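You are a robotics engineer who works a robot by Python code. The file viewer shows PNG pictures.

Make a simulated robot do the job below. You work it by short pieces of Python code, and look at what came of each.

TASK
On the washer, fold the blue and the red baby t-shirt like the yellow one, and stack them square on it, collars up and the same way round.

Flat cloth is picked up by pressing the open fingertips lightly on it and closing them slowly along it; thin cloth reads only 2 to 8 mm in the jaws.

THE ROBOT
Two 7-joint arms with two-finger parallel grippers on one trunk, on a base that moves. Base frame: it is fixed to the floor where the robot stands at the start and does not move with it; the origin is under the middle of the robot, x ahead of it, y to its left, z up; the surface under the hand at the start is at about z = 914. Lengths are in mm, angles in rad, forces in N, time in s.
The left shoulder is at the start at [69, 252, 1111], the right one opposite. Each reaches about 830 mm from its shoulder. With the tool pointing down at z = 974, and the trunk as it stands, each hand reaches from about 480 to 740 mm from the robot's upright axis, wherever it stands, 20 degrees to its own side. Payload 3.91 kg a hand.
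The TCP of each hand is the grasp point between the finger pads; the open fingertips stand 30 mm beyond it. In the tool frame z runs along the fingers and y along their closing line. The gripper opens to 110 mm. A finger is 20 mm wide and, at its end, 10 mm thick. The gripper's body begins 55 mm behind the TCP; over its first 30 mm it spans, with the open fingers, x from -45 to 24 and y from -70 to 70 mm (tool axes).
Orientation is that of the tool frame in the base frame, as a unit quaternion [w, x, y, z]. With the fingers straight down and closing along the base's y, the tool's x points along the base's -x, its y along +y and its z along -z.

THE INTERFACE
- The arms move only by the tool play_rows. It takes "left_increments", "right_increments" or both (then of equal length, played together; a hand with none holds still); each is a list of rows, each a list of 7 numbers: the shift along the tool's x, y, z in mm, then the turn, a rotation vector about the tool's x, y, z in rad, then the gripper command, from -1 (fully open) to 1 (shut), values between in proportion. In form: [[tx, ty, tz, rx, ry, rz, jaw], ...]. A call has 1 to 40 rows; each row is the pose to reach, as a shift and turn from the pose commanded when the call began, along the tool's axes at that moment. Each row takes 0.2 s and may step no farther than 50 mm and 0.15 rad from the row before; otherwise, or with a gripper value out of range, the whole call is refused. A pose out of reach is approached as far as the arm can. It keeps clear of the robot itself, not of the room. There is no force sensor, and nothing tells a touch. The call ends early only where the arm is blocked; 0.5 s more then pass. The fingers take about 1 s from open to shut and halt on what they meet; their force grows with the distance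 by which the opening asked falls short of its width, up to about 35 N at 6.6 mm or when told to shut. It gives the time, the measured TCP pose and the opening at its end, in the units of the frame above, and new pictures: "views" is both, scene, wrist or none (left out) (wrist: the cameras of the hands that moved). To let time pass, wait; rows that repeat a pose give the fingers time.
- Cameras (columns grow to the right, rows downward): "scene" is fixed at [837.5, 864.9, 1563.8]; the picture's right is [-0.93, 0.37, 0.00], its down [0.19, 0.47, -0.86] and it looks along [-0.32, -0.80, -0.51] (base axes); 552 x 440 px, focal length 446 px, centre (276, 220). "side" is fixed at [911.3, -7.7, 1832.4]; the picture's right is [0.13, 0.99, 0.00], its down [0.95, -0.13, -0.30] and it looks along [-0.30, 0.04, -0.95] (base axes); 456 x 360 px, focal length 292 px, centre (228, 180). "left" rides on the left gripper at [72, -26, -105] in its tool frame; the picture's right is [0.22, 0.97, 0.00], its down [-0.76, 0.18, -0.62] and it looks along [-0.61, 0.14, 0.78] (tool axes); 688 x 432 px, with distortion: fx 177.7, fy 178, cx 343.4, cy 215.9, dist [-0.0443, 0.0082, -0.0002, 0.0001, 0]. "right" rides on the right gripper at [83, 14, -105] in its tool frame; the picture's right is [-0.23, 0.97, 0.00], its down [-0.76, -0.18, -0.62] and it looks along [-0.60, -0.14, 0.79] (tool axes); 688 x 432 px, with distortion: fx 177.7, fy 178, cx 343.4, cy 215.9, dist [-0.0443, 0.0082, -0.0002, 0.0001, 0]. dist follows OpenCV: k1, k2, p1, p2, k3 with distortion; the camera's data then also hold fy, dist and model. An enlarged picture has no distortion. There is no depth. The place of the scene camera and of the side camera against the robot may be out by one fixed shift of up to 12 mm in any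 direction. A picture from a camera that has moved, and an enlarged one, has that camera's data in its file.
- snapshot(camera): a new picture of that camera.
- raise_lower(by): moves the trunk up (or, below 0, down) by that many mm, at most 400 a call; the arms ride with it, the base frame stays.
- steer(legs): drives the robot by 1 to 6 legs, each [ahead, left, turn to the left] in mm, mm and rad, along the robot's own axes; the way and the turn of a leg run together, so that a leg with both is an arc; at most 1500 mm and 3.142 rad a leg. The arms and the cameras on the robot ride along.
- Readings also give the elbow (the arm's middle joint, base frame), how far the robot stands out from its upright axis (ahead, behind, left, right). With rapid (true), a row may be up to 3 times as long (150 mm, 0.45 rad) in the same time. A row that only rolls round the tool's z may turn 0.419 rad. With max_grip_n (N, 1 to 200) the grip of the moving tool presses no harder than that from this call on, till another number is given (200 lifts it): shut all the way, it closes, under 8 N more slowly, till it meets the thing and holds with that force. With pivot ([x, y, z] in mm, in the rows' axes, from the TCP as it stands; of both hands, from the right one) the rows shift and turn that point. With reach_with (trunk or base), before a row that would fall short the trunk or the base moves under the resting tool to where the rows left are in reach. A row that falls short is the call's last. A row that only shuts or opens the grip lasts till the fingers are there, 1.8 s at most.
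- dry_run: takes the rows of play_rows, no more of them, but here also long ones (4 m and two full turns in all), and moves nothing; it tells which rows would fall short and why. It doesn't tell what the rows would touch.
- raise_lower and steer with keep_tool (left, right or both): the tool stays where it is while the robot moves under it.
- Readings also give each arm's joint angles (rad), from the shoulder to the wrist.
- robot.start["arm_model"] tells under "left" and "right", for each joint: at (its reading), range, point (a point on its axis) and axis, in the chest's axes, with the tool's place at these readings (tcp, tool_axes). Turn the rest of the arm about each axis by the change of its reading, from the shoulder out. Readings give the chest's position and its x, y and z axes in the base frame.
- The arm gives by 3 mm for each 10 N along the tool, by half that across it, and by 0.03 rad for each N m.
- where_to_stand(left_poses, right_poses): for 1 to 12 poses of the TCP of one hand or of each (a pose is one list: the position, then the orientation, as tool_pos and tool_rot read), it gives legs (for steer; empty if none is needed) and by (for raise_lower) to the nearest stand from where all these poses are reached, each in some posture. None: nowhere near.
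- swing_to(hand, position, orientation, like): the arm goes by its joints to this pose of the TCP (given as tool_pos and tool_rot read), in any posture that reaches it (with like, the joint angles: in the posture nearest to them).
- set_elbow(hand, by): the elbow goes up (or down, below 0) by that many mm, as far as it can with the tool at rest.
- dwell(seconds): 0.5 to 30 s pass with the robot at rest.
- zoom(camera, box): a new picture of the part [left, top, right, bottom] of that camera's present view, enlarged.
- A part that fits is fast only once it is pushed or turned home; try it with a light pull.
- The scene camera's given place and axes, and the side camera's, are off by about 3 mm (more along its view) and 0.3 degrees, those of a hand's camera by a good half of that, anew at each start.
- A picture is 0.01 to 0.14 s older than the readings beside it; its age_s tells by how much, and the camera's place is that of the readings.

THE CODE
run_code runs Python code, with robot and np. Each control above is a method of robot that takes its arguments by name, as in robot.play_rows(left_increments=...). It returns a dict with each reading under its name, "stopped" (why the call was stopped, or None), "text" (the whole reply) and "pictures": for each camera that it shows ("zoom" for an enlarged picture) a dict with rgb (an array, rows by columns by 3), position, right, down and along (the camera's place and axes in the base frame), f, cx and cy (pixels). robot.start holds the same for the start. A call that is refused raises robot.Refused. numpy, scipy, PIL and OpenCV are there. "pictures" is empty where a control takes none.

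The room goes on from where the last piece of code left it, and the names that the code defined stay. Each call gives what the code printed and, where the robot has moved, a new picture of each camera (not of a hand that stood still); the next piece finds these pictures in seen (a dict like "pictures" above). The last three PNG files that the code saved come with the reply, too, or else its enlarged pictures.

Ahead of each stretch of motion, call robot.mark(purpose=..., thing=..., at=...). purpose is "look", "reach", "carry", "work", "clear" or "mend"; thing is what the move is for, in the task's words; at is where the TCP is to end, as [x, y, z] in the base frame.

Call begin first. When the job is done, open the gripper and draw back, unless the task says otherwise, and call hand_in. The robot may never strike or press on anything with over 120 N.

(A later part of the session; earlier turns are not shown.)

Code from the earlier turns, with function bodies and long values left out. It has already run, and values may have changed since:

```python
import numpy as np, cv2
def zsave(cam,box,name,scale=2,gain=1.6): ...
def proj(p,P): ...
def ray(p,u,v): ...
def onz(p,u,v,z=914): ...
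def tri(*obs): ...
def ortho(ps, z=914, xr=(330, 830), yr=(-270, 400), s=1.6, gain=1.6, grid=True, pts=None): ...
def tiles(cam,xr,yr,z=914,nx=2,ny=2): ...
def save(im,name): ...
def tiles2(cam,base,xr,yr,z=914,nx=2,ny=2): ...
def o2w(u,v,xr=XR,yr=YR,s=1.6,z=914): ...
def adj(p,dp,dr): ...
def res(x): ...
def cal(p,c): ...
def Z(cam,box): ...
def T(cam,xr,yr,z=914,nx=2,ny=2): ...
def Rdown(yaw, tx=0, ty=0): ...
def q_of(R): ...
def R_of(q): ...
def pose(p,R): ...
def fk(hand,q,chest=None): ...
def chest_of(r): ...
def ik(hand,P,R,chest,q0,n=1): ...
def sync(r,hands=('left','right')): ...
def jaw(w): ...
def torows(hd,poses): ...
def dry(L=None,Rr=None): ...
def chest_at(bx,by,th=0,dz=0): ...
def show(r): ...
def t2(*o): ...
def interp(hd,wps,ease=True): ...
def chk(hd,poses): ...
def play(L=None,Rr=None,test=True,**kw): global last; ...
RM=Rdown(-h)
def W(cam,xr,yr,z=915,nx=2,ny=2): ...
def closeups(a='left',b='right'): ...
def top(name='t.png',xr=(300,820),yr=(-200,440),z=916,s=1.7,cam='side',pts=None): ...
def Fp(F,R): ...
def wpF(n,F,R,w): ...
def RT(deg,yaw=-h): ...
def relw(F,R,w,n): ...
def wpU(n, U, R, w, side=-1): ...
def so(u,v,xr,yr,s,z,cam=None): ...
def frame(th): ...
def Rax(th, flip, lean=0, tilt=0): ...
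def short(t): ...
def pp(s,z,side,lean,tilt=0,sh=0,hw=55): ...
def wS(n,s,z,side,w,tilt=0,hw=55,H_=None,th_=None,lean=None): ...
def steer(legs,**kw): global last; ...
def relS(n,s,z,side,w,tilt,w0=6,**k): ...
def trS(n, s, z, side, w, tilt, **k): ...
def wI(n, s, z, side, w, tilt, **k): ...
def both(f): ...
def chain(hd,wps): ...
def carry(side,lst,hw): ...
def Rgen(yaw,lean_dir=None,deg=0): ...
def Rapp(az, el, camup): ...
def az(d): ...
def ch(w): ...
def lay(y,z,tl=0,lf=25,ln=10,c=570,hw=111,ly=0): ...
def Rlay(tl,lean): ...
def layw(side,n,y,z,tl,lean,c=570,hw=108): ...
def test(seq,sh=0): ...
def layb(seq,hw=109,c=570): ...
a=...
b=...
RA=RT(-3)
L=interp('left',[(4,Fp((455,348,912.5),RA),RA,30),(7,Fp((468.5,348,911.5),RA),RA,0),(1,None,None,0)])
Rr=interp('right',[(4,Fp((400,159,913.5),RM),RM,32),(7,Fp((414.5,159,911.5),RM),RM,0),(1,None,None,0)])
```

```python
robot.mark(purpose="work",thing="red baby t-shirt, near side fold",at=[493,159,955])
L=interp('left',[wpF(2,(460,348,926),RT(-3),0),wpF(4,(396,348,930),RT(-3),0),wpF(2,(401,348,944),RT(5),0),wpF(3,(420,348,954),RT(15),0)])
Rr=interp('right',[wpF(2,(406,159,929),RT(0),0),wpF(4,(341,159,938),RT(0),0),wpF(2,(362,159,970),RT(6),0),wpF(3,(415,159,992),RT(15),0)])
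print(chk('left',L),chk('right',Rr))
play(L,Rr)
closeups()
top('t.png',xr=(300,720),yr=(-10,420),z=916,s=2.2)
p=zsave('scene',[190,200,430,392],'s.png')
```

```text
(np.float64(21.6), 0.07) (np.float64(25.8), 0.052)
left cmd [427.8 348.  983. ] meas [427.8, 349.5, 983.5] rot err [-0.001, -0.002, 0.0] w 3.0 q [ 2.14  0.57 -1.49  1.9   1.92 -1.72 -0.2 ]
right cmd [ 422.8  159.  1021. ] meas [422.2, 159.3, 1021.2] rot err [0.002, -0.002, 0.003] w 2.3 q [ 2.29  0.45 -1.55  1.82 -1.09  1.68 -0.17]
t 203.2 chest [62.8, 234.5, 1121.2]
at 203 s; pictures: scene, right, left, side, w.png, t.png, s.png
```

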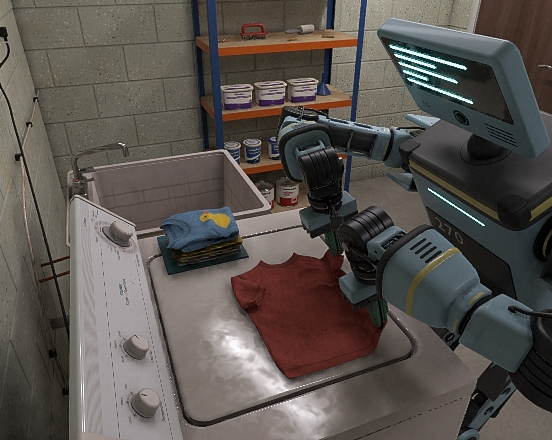

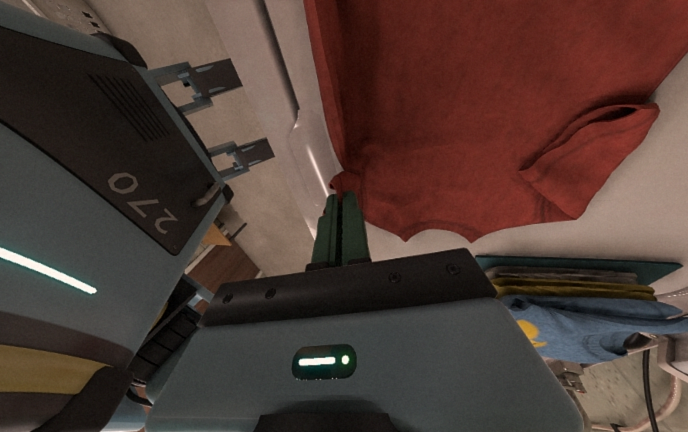

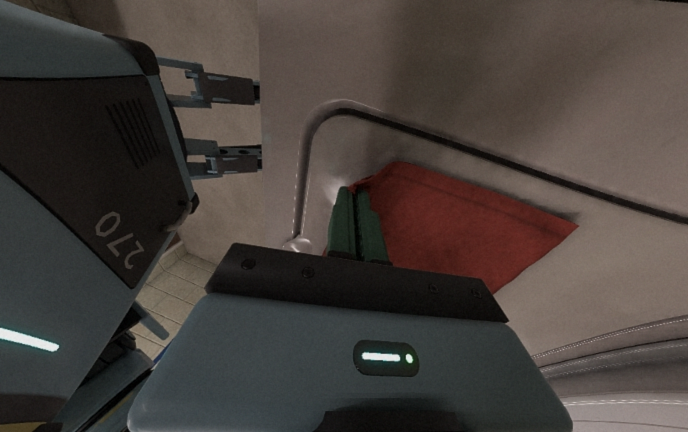

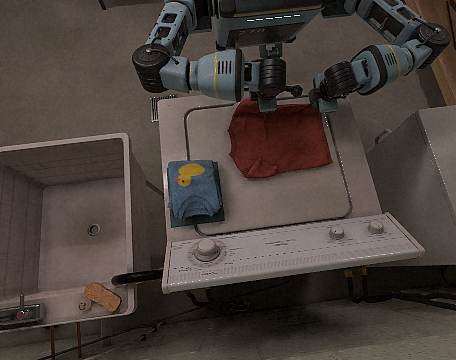

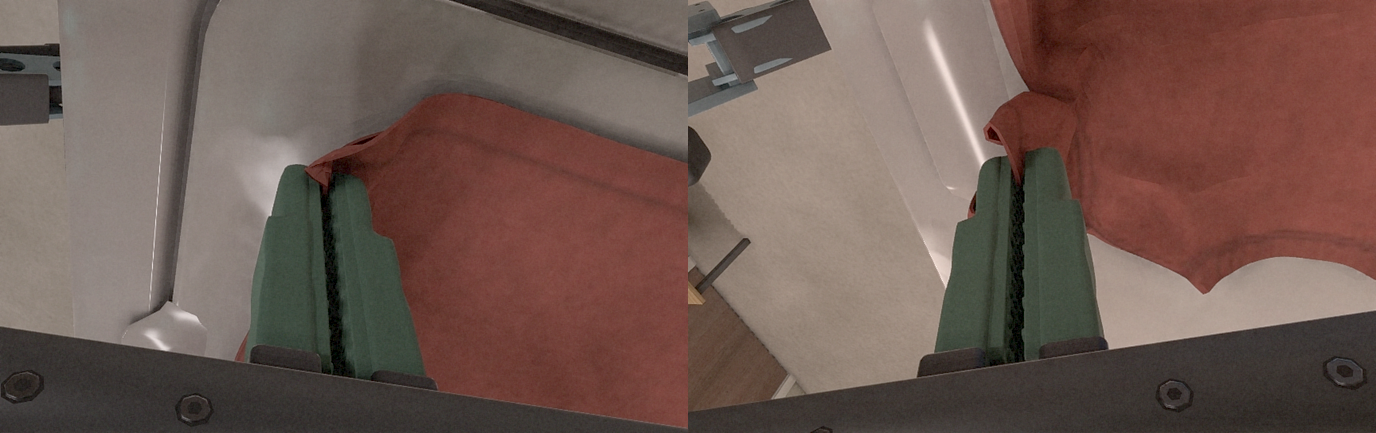

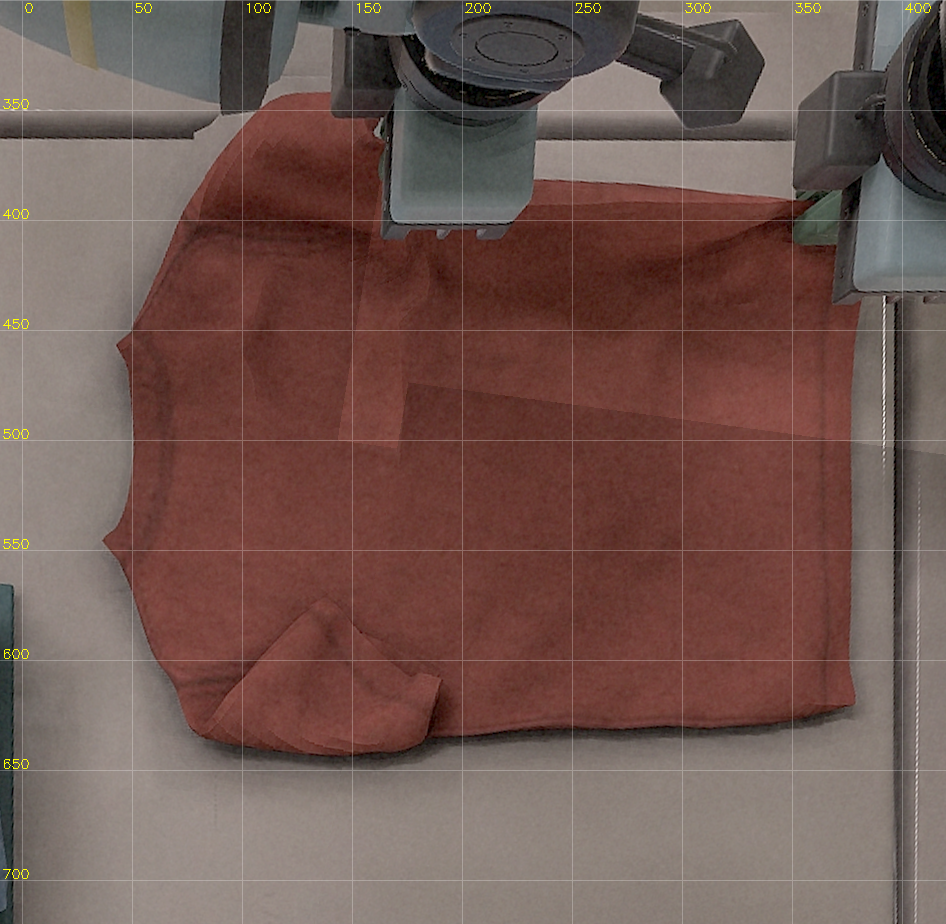

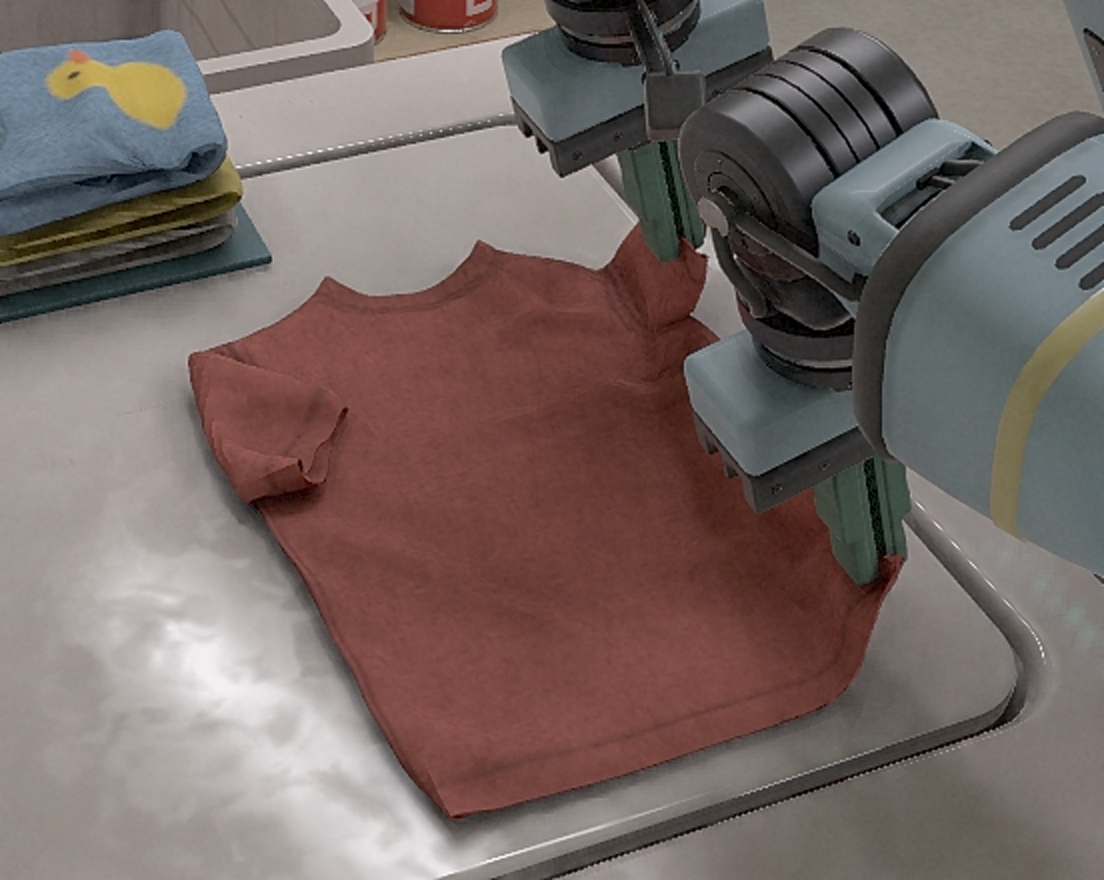

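```python
L=interp('left',[wpF(3,(437,353,952),RT(25),0),wpF(4,(450,357,933),RT(35),0)])
Rr=interp('right',[wpF(3,(470,165,982),RT(25),0),wpF(2,(497,169,957),RT(31),0),wpF(2,(505,171,936),RT(35),0)])
print(chk('left',L),chk('right',Rr))
play(L,Rr)
closeups()
top('t.png',xr=(300,720),yr=(-10,420),z=916,s=2.2)
p=zsave('scene',[190,200,430,392],'s.png')
```

```text
(np.float64(9.7), 0.058) (np.float64(25.6), 0.058)
left cmd [467.2 357.  957.6] meas [467.2, 358.1, 958.3] rot err [0.001, -0.002, -0.005] w 3.0 q [ 2.13  0.46 -1.64  1.49  2.15 -1.84 -0.48]
right cmd [522.2 171.  960.6] meas [521.7, 171.7, 960.9] rot err [0.003, -0.002, 0.0] w 2.3 q [ 2.15  0.17 -1.7   1.06 -0.96  1.88 -0.63]
t 205.2 chest [62.8, 234.6, 1120.6]
at 205 s; pictures: scene, right, left, side, w.png, t.png, s.png
```

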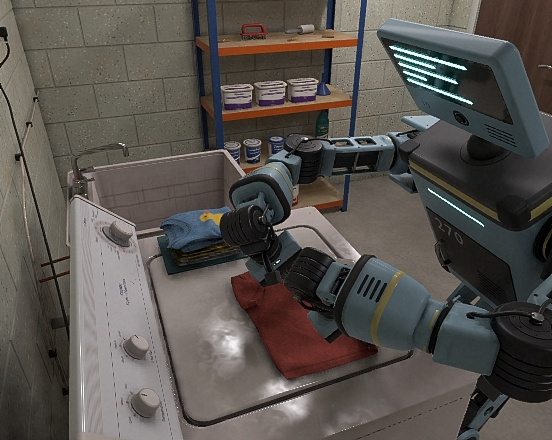

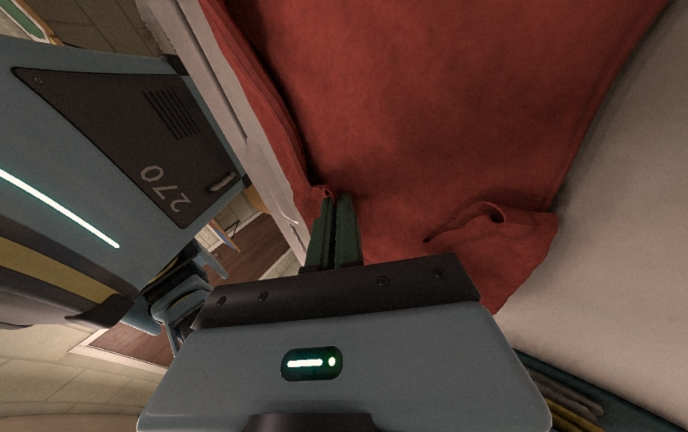

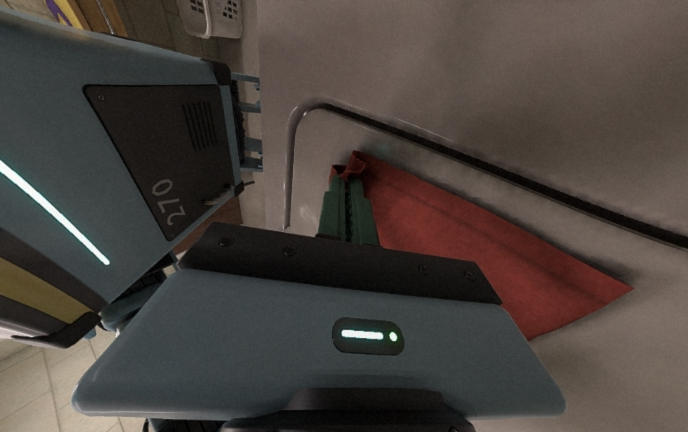

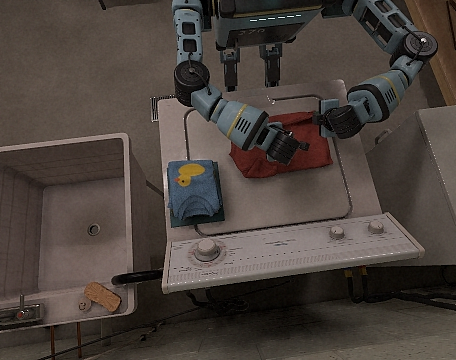

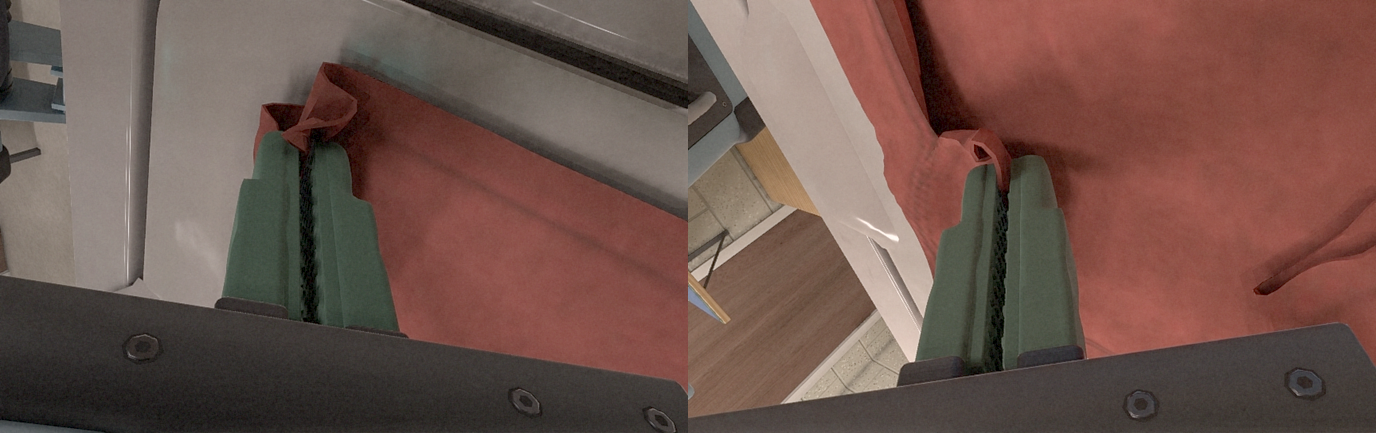

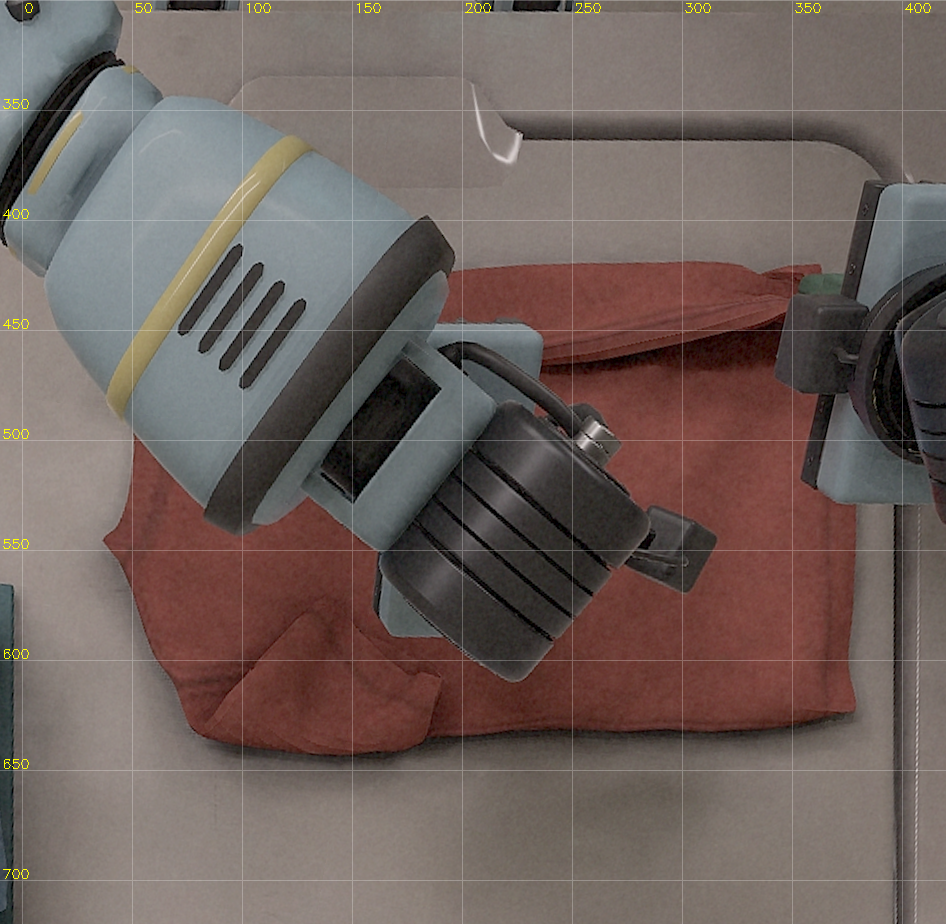

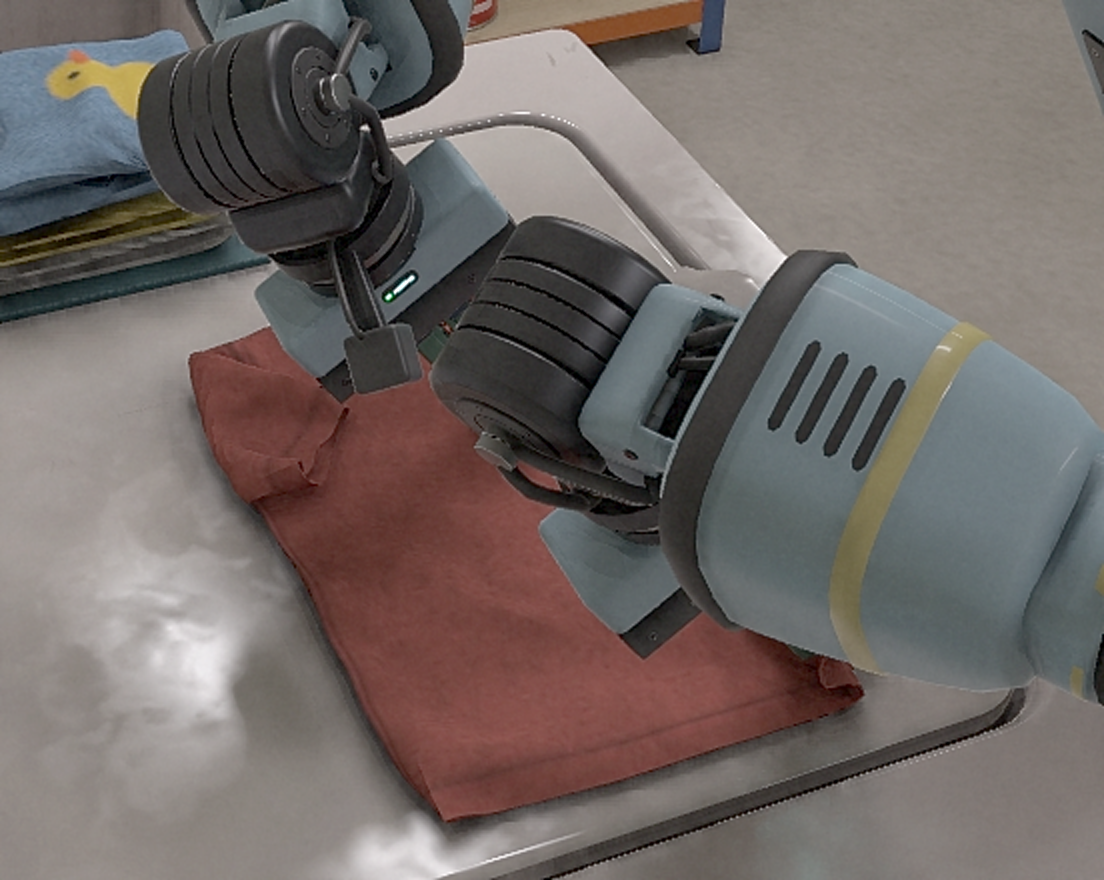

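```python
R35=RT(35)
L=interp('left',[wpF(2,(464,357,931),R35,0),relw((465,357,931),R35,24,3),wpU(2,(468,357,934),RT(28),26),wpU(3,(496,357,928),RT(20),28),wpU(2,(512,357,950),RT(14),28),(4,Fp((590,356,965),RT(3)),RT(3),28)])
Rr=interp('right',[wpF(2,(511,171,934),R35,0),relw((512,171,934),R35,24,3),wpU(2,(514,170,937),RT(28),26),wpU(3,(541,168,931),RT(20),26),wpU(2,(550,168,958),RT(14),28),(4,Fp((592,172,985),RT(0)),RT(0),30)])
print(chk('left',L),chk('right',Rr))
play(L,Rr)
closeups()
top('t.png',xr=(300,720),yr=(-10,420),z=916,s=2.2)
p=zsave('scene',[190,200,430,392],'s.png')
```

```text
(np.float64(20.6), 0.061) (np.float64(17.5), 0.061)
left cmd [591.6 356.  995. ] meas [592.1, 357.4, 995.0] rot err [-0.0, 0.001, -0.003] w 27.4 q [ 2.26  0.39 -1.65  1.32  1.78 -1.64 -0.64]
right cmd [ 592.  172. 1015.] meas [592.0, 173.8, 1014.8] rot err [-0.004, 0.004, -0.0] w 30.4 q [ 2.33  0.23 -1.71  1.24 -1.31  1.59 -0.58]
t 209.0 chest [62.3, 234.5, 1122.1]
at 209 s; pictures: scene, right, left, side, w.png, t.png, s.png
```

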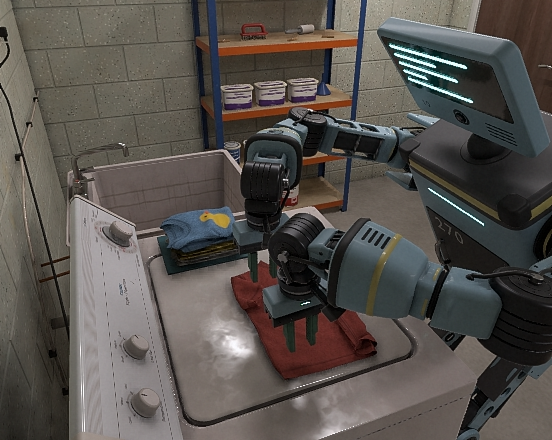

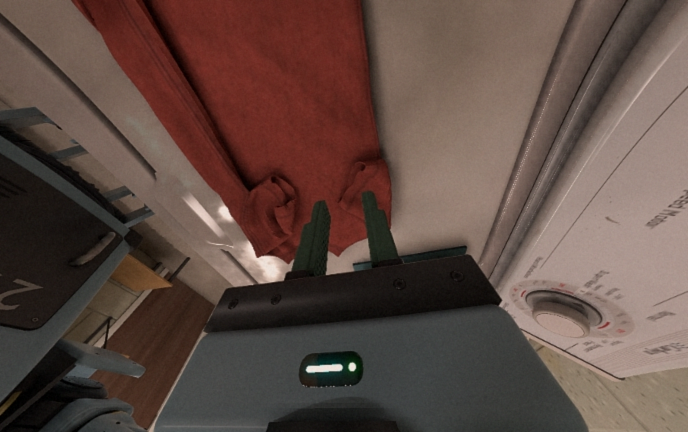

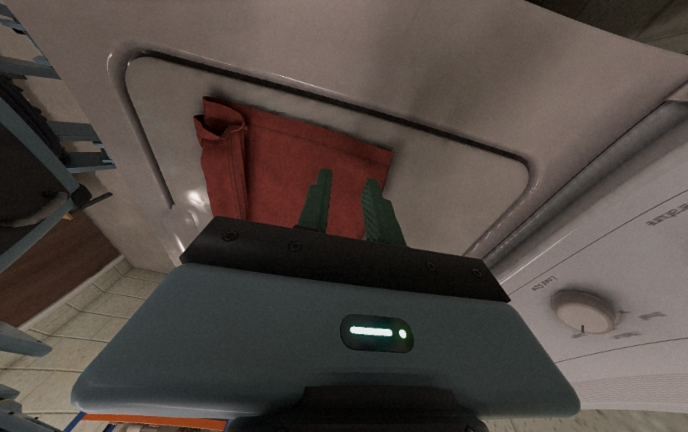

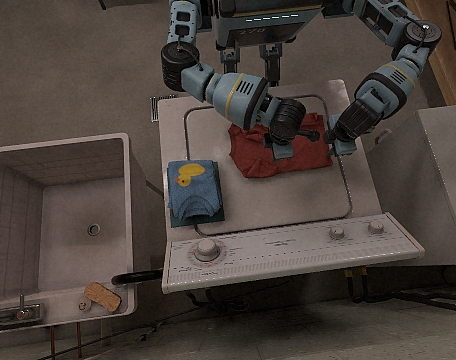

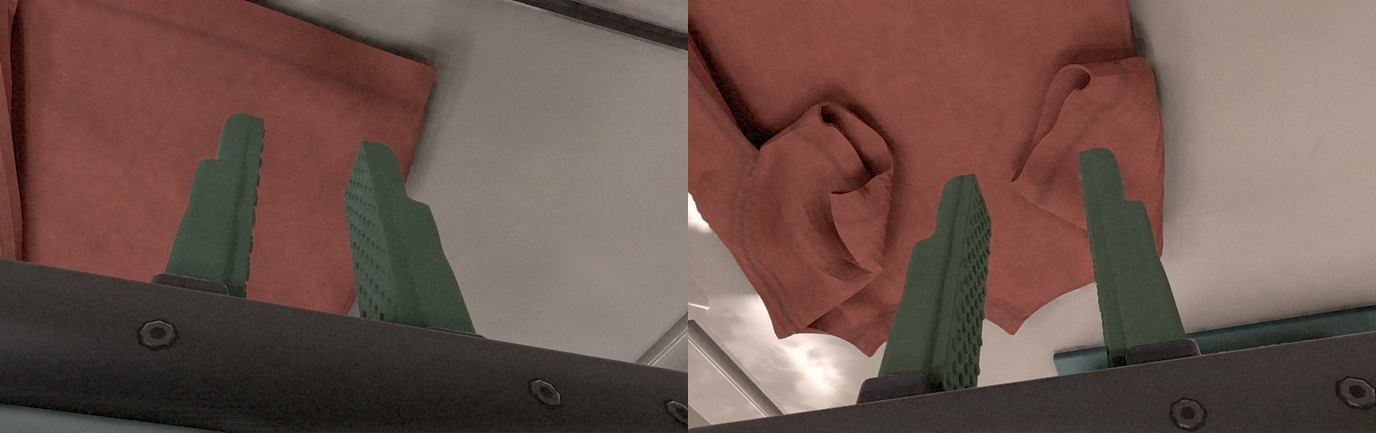

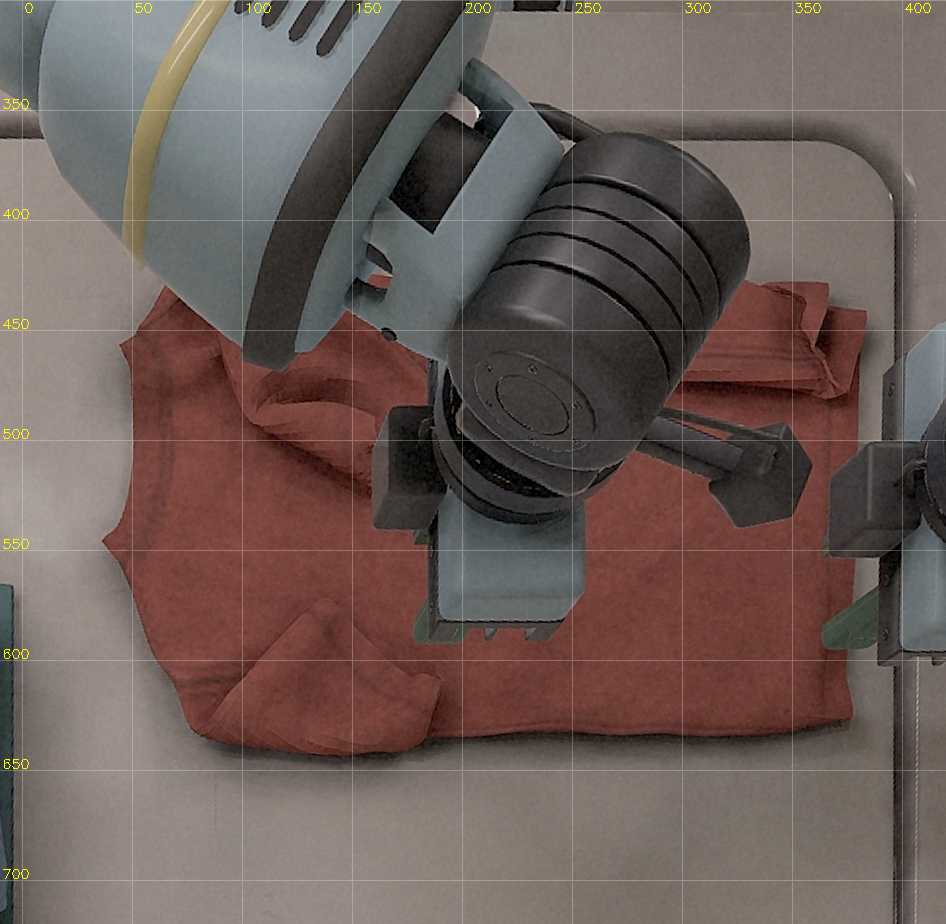

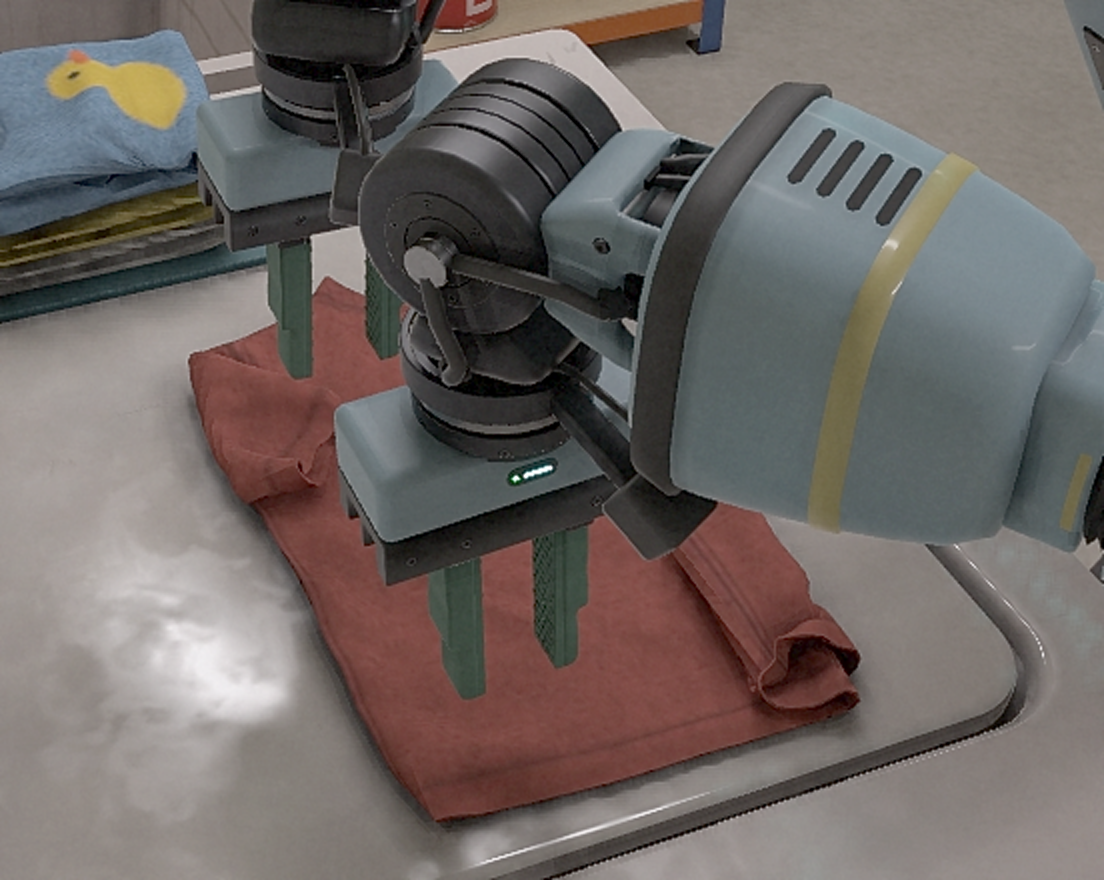

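```python
pa=zsave('right',[215,150,335,270],'a.png')
pb=zsave('right',[310,140,410,240],'b.png')
save(ortho(W('right',(400,660),(30,300),925,2,2),z=925,xr=(400,660),yr=(30,300),s=3.2),'c.png')
print(pa['position'])
```

```text
[ 608.5  262.  1117.4]
at 209 s; pictures: a.png, b.png, c.png
```

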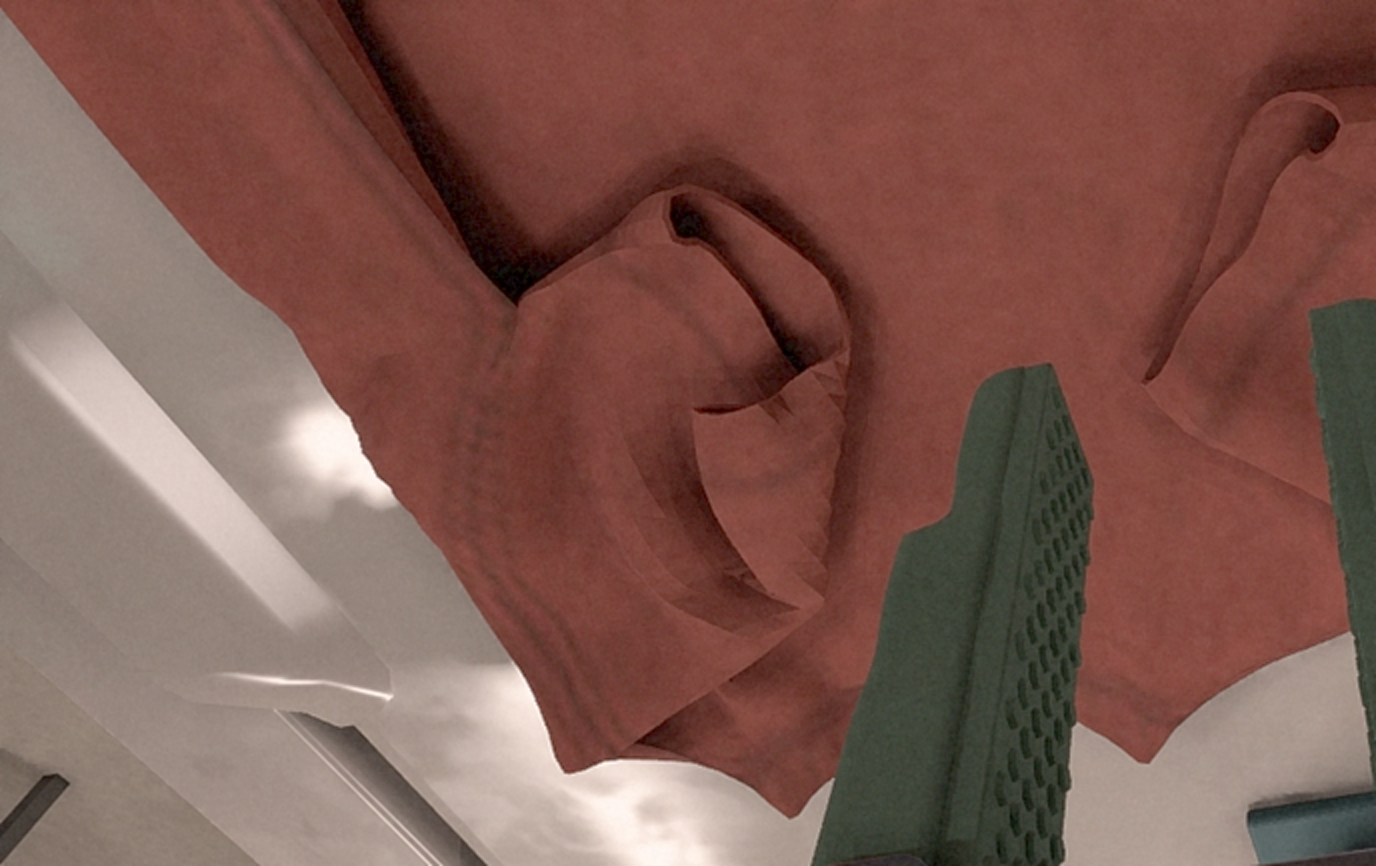

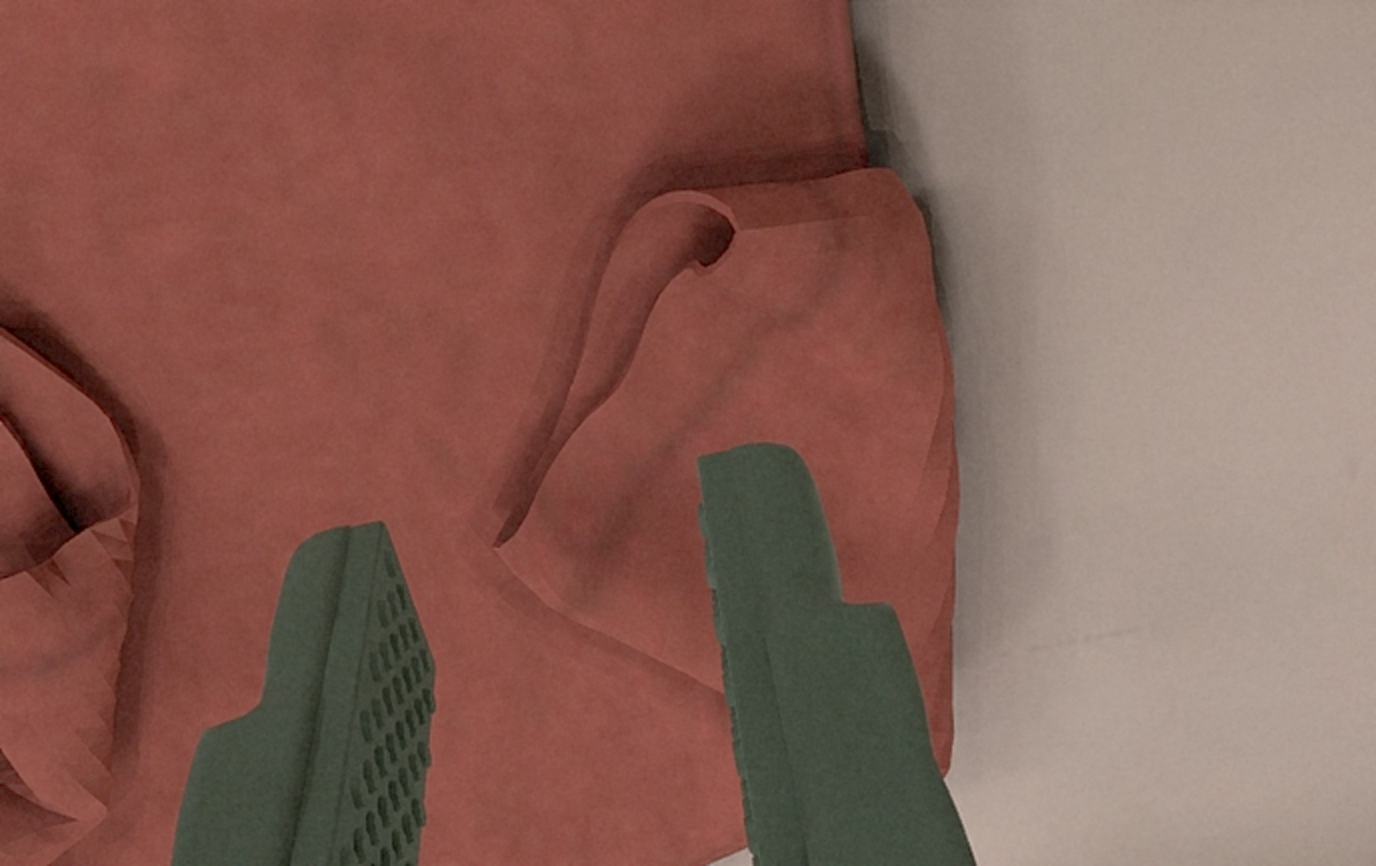

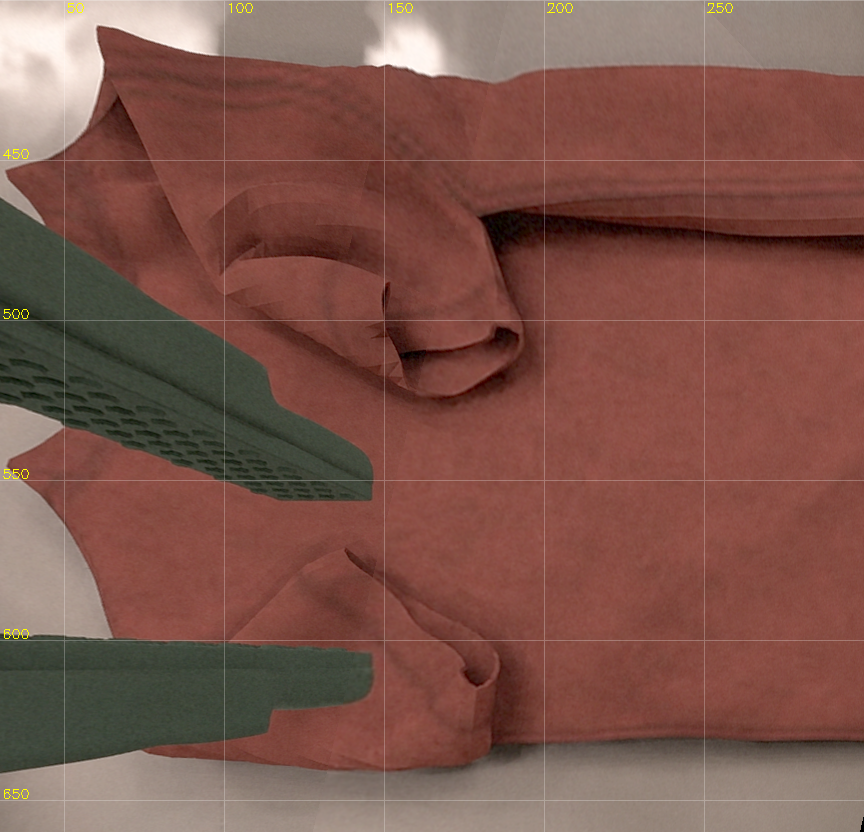

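```python
robot.mark(purpose="mend",thing="red baby t-shirt, curled cuff corner",at=[584,140,978])
R18=RT(18)
Rr=interp('right',[wpU(3,(510,154,970),RT(12),30,1),wpU(2,(467,148,952),R18,30,1),wpU(2,(465,146,934),R18,30,1),wpU(3,(502,136,933),R18,30,1),wpU(2,(536,128,932),R18,30,1),wpU(2,(566,132,948),RT(10),32,1),wpU(3,(600,140,950),RT(0),33,1)])
L=interp('left',[(17,Fp((620,356,945),RT(3)),RT(3),28)])
print(chk('left',L),chk('right',Rr))
play(L,Rr)
pa=zsave('right',[190,130,450,290],'a.png')
a=ortho(W('right',(480,660),(70,220),925,1,1),z=925,xr=(480,660),yr=(70,220),s=4,pts=[(567,130),(567,150),(600,130),(600,150)])
b=ortho(W('left',(500,680),(270,420),917,1,1),z=917,xr=(500,680),yr=(270,420),s=4,pts=[(606,346),(606,366),(634,346),(634,366)])
save(np.hstack([a,b]),'w.png')
top('t.png',xr=(380,680),yr=(-10,420),z=920,s=2.2)
```

```text
(np.float64(3.2), 0.0) (np.float64(39.4), 0.07)
left cmd [621.6 356.  975. ] meas [621.6, 357.3, 975.4] rot err [0.003, -0.001, -0.003] w 27.4 q [ 2.23  0.33 -1.68  1.16  1.76 -1.61 -0.74]
right cmd [583.5 140.  980. ] meas [583.6, 141.4, 980.3] rot err [0.001, 0.004, -0.0] w 32.3 q [ 2.31  0.34 -1.75  1.38 -1.33  1.52 -0.56]
t 212.9 chest [62.7, 234.4, 1120.3]
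at 213 s; pictures: scene, right, left, side, a.png, w.png, t.png
```

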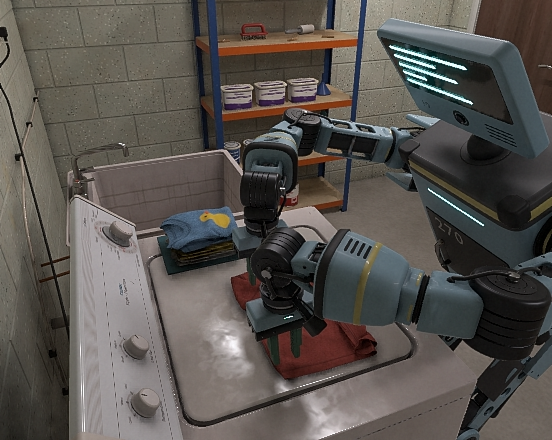

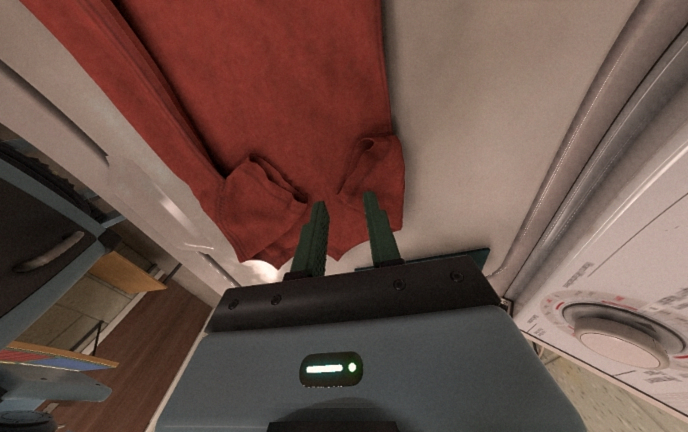

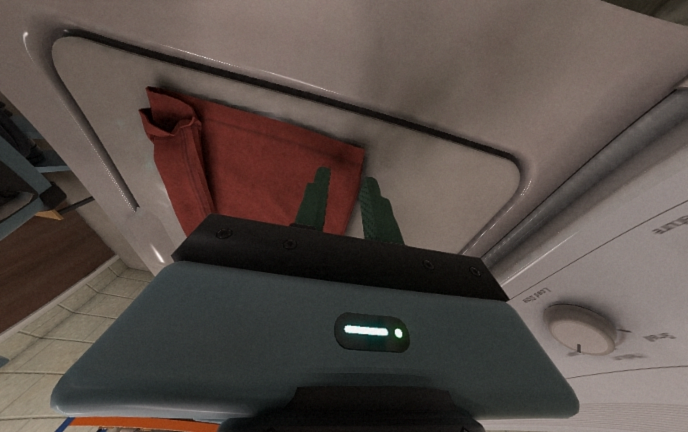

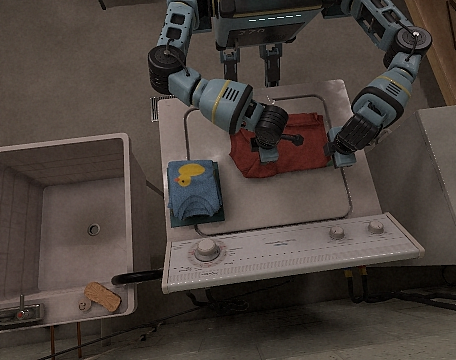

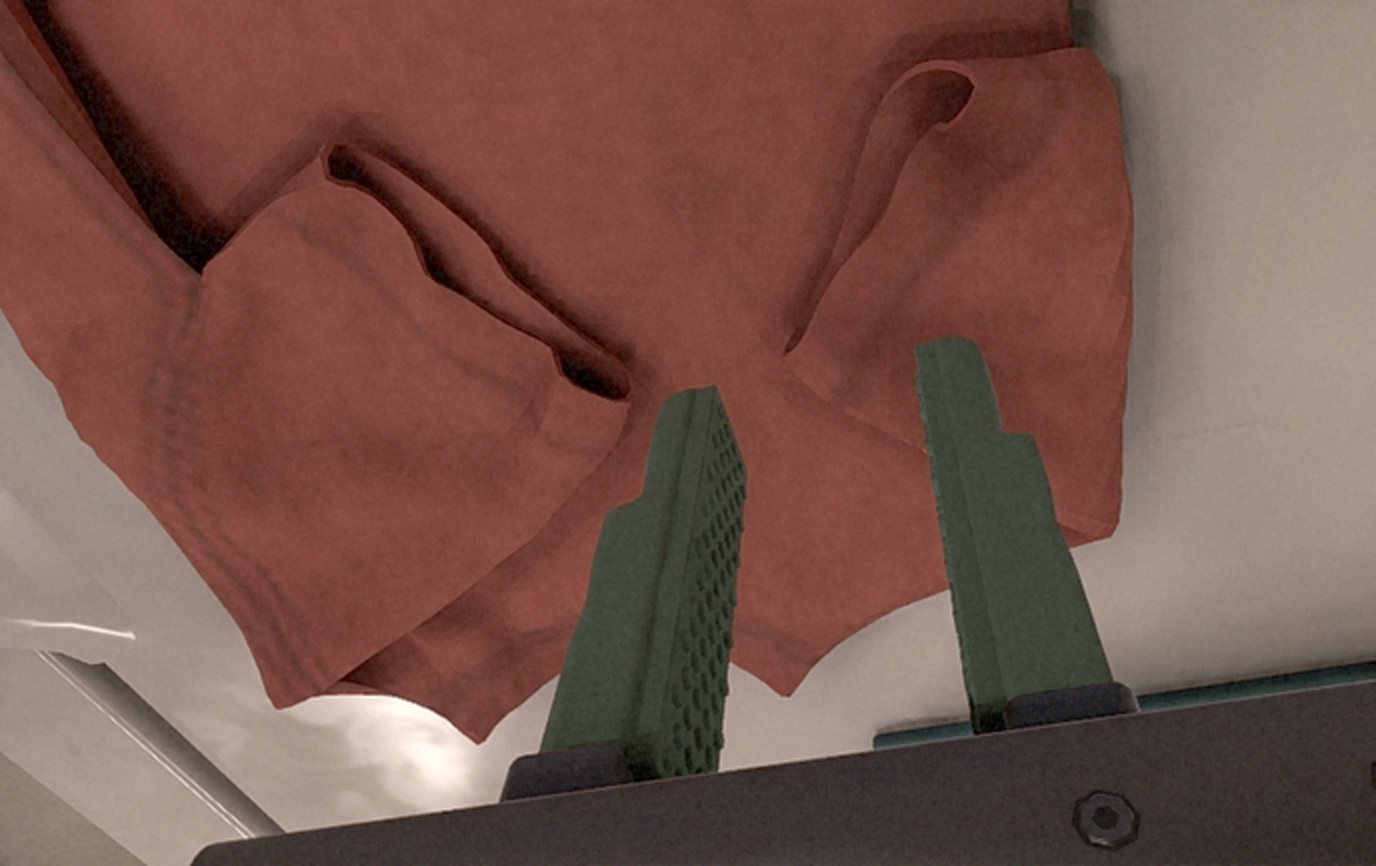

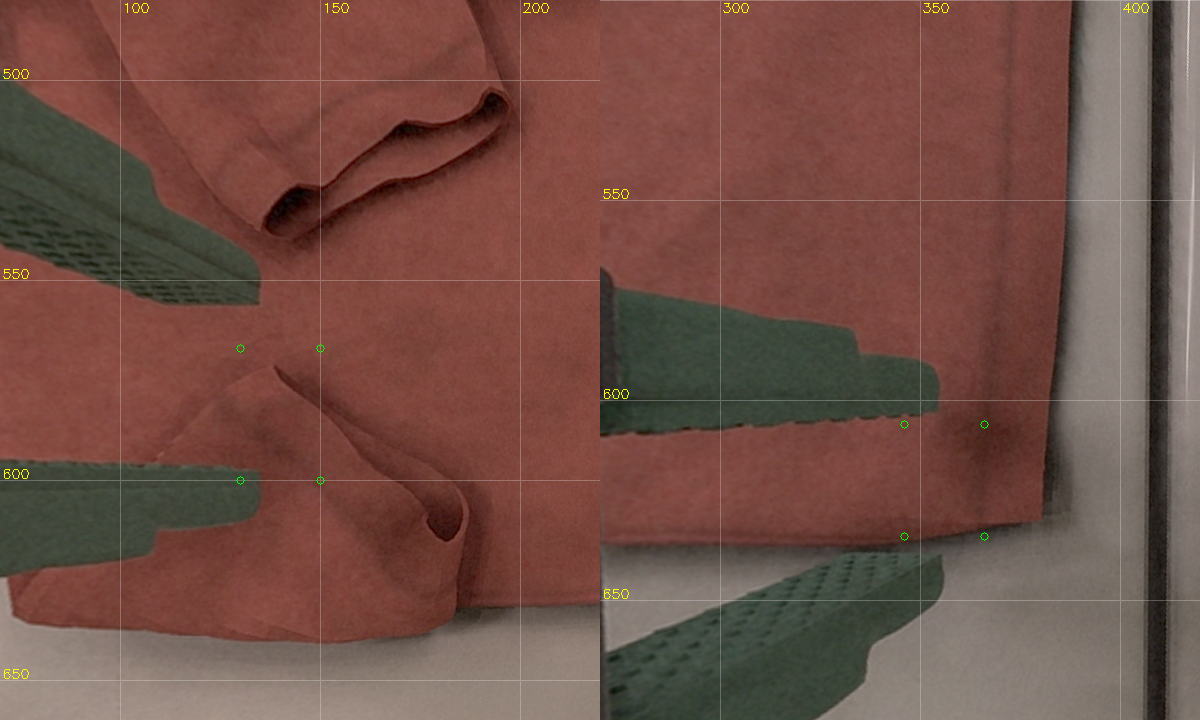

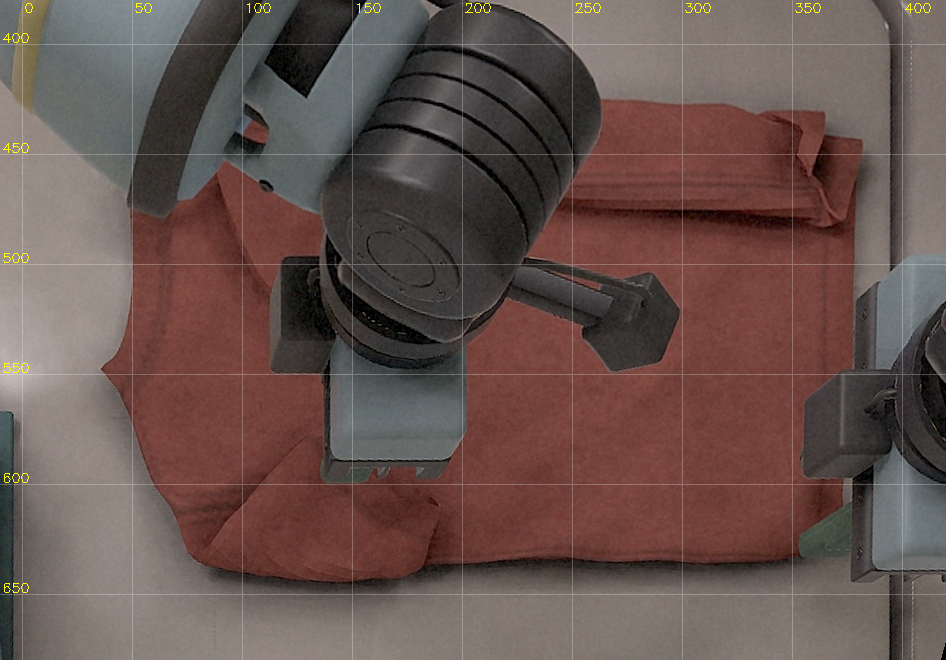

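```python
robot.mark(purpose="reach",thing="red baby t-shirt, far sleeve and hem corner",at=[598,139,951])
RA=RT(3)
L=interp('left',[(4,Fp((626,360,912.5),RA),RA,28),(7,Fp((613.5,360,911.5),RA),RA,0),(1,None,None,0),wpF(2,(612,360,922),RT(0),0)])
Rr=interp('right',[(4,Fp((583.5,138,920.5),RM),RM,33),(7,Fp((598,138,921),RM),RM,0),(1,None,None,0),wpF(2,(594,138,940),RT(-4),0)])
play(L,Rr)
closeups()
p=zsave('scene',[200,230,380,374],'s.png')
```

```text
left cmd [612. 360. 952.] meas [612.1, 361.0, 952.0] rot err [-0.0, 0.003, -0.001] w 2.3 q [ 2.21  0.39 -1.7   1.29  1.72 -1.53 -0.67]
right cmd [591.9 138.  969.9] meas [591.9, 139.0, 970.1] rot err [-0.004, 0.003, -0.002] w 2.3 q [ 2.3   0.36 -1.76  1.41 -1.41  1.46 -0.54]
t 217.4 chest [62.7, 234.5, 1121.2]
at 217 s; pictures: scene, right, left, side, w.png, s.png
```

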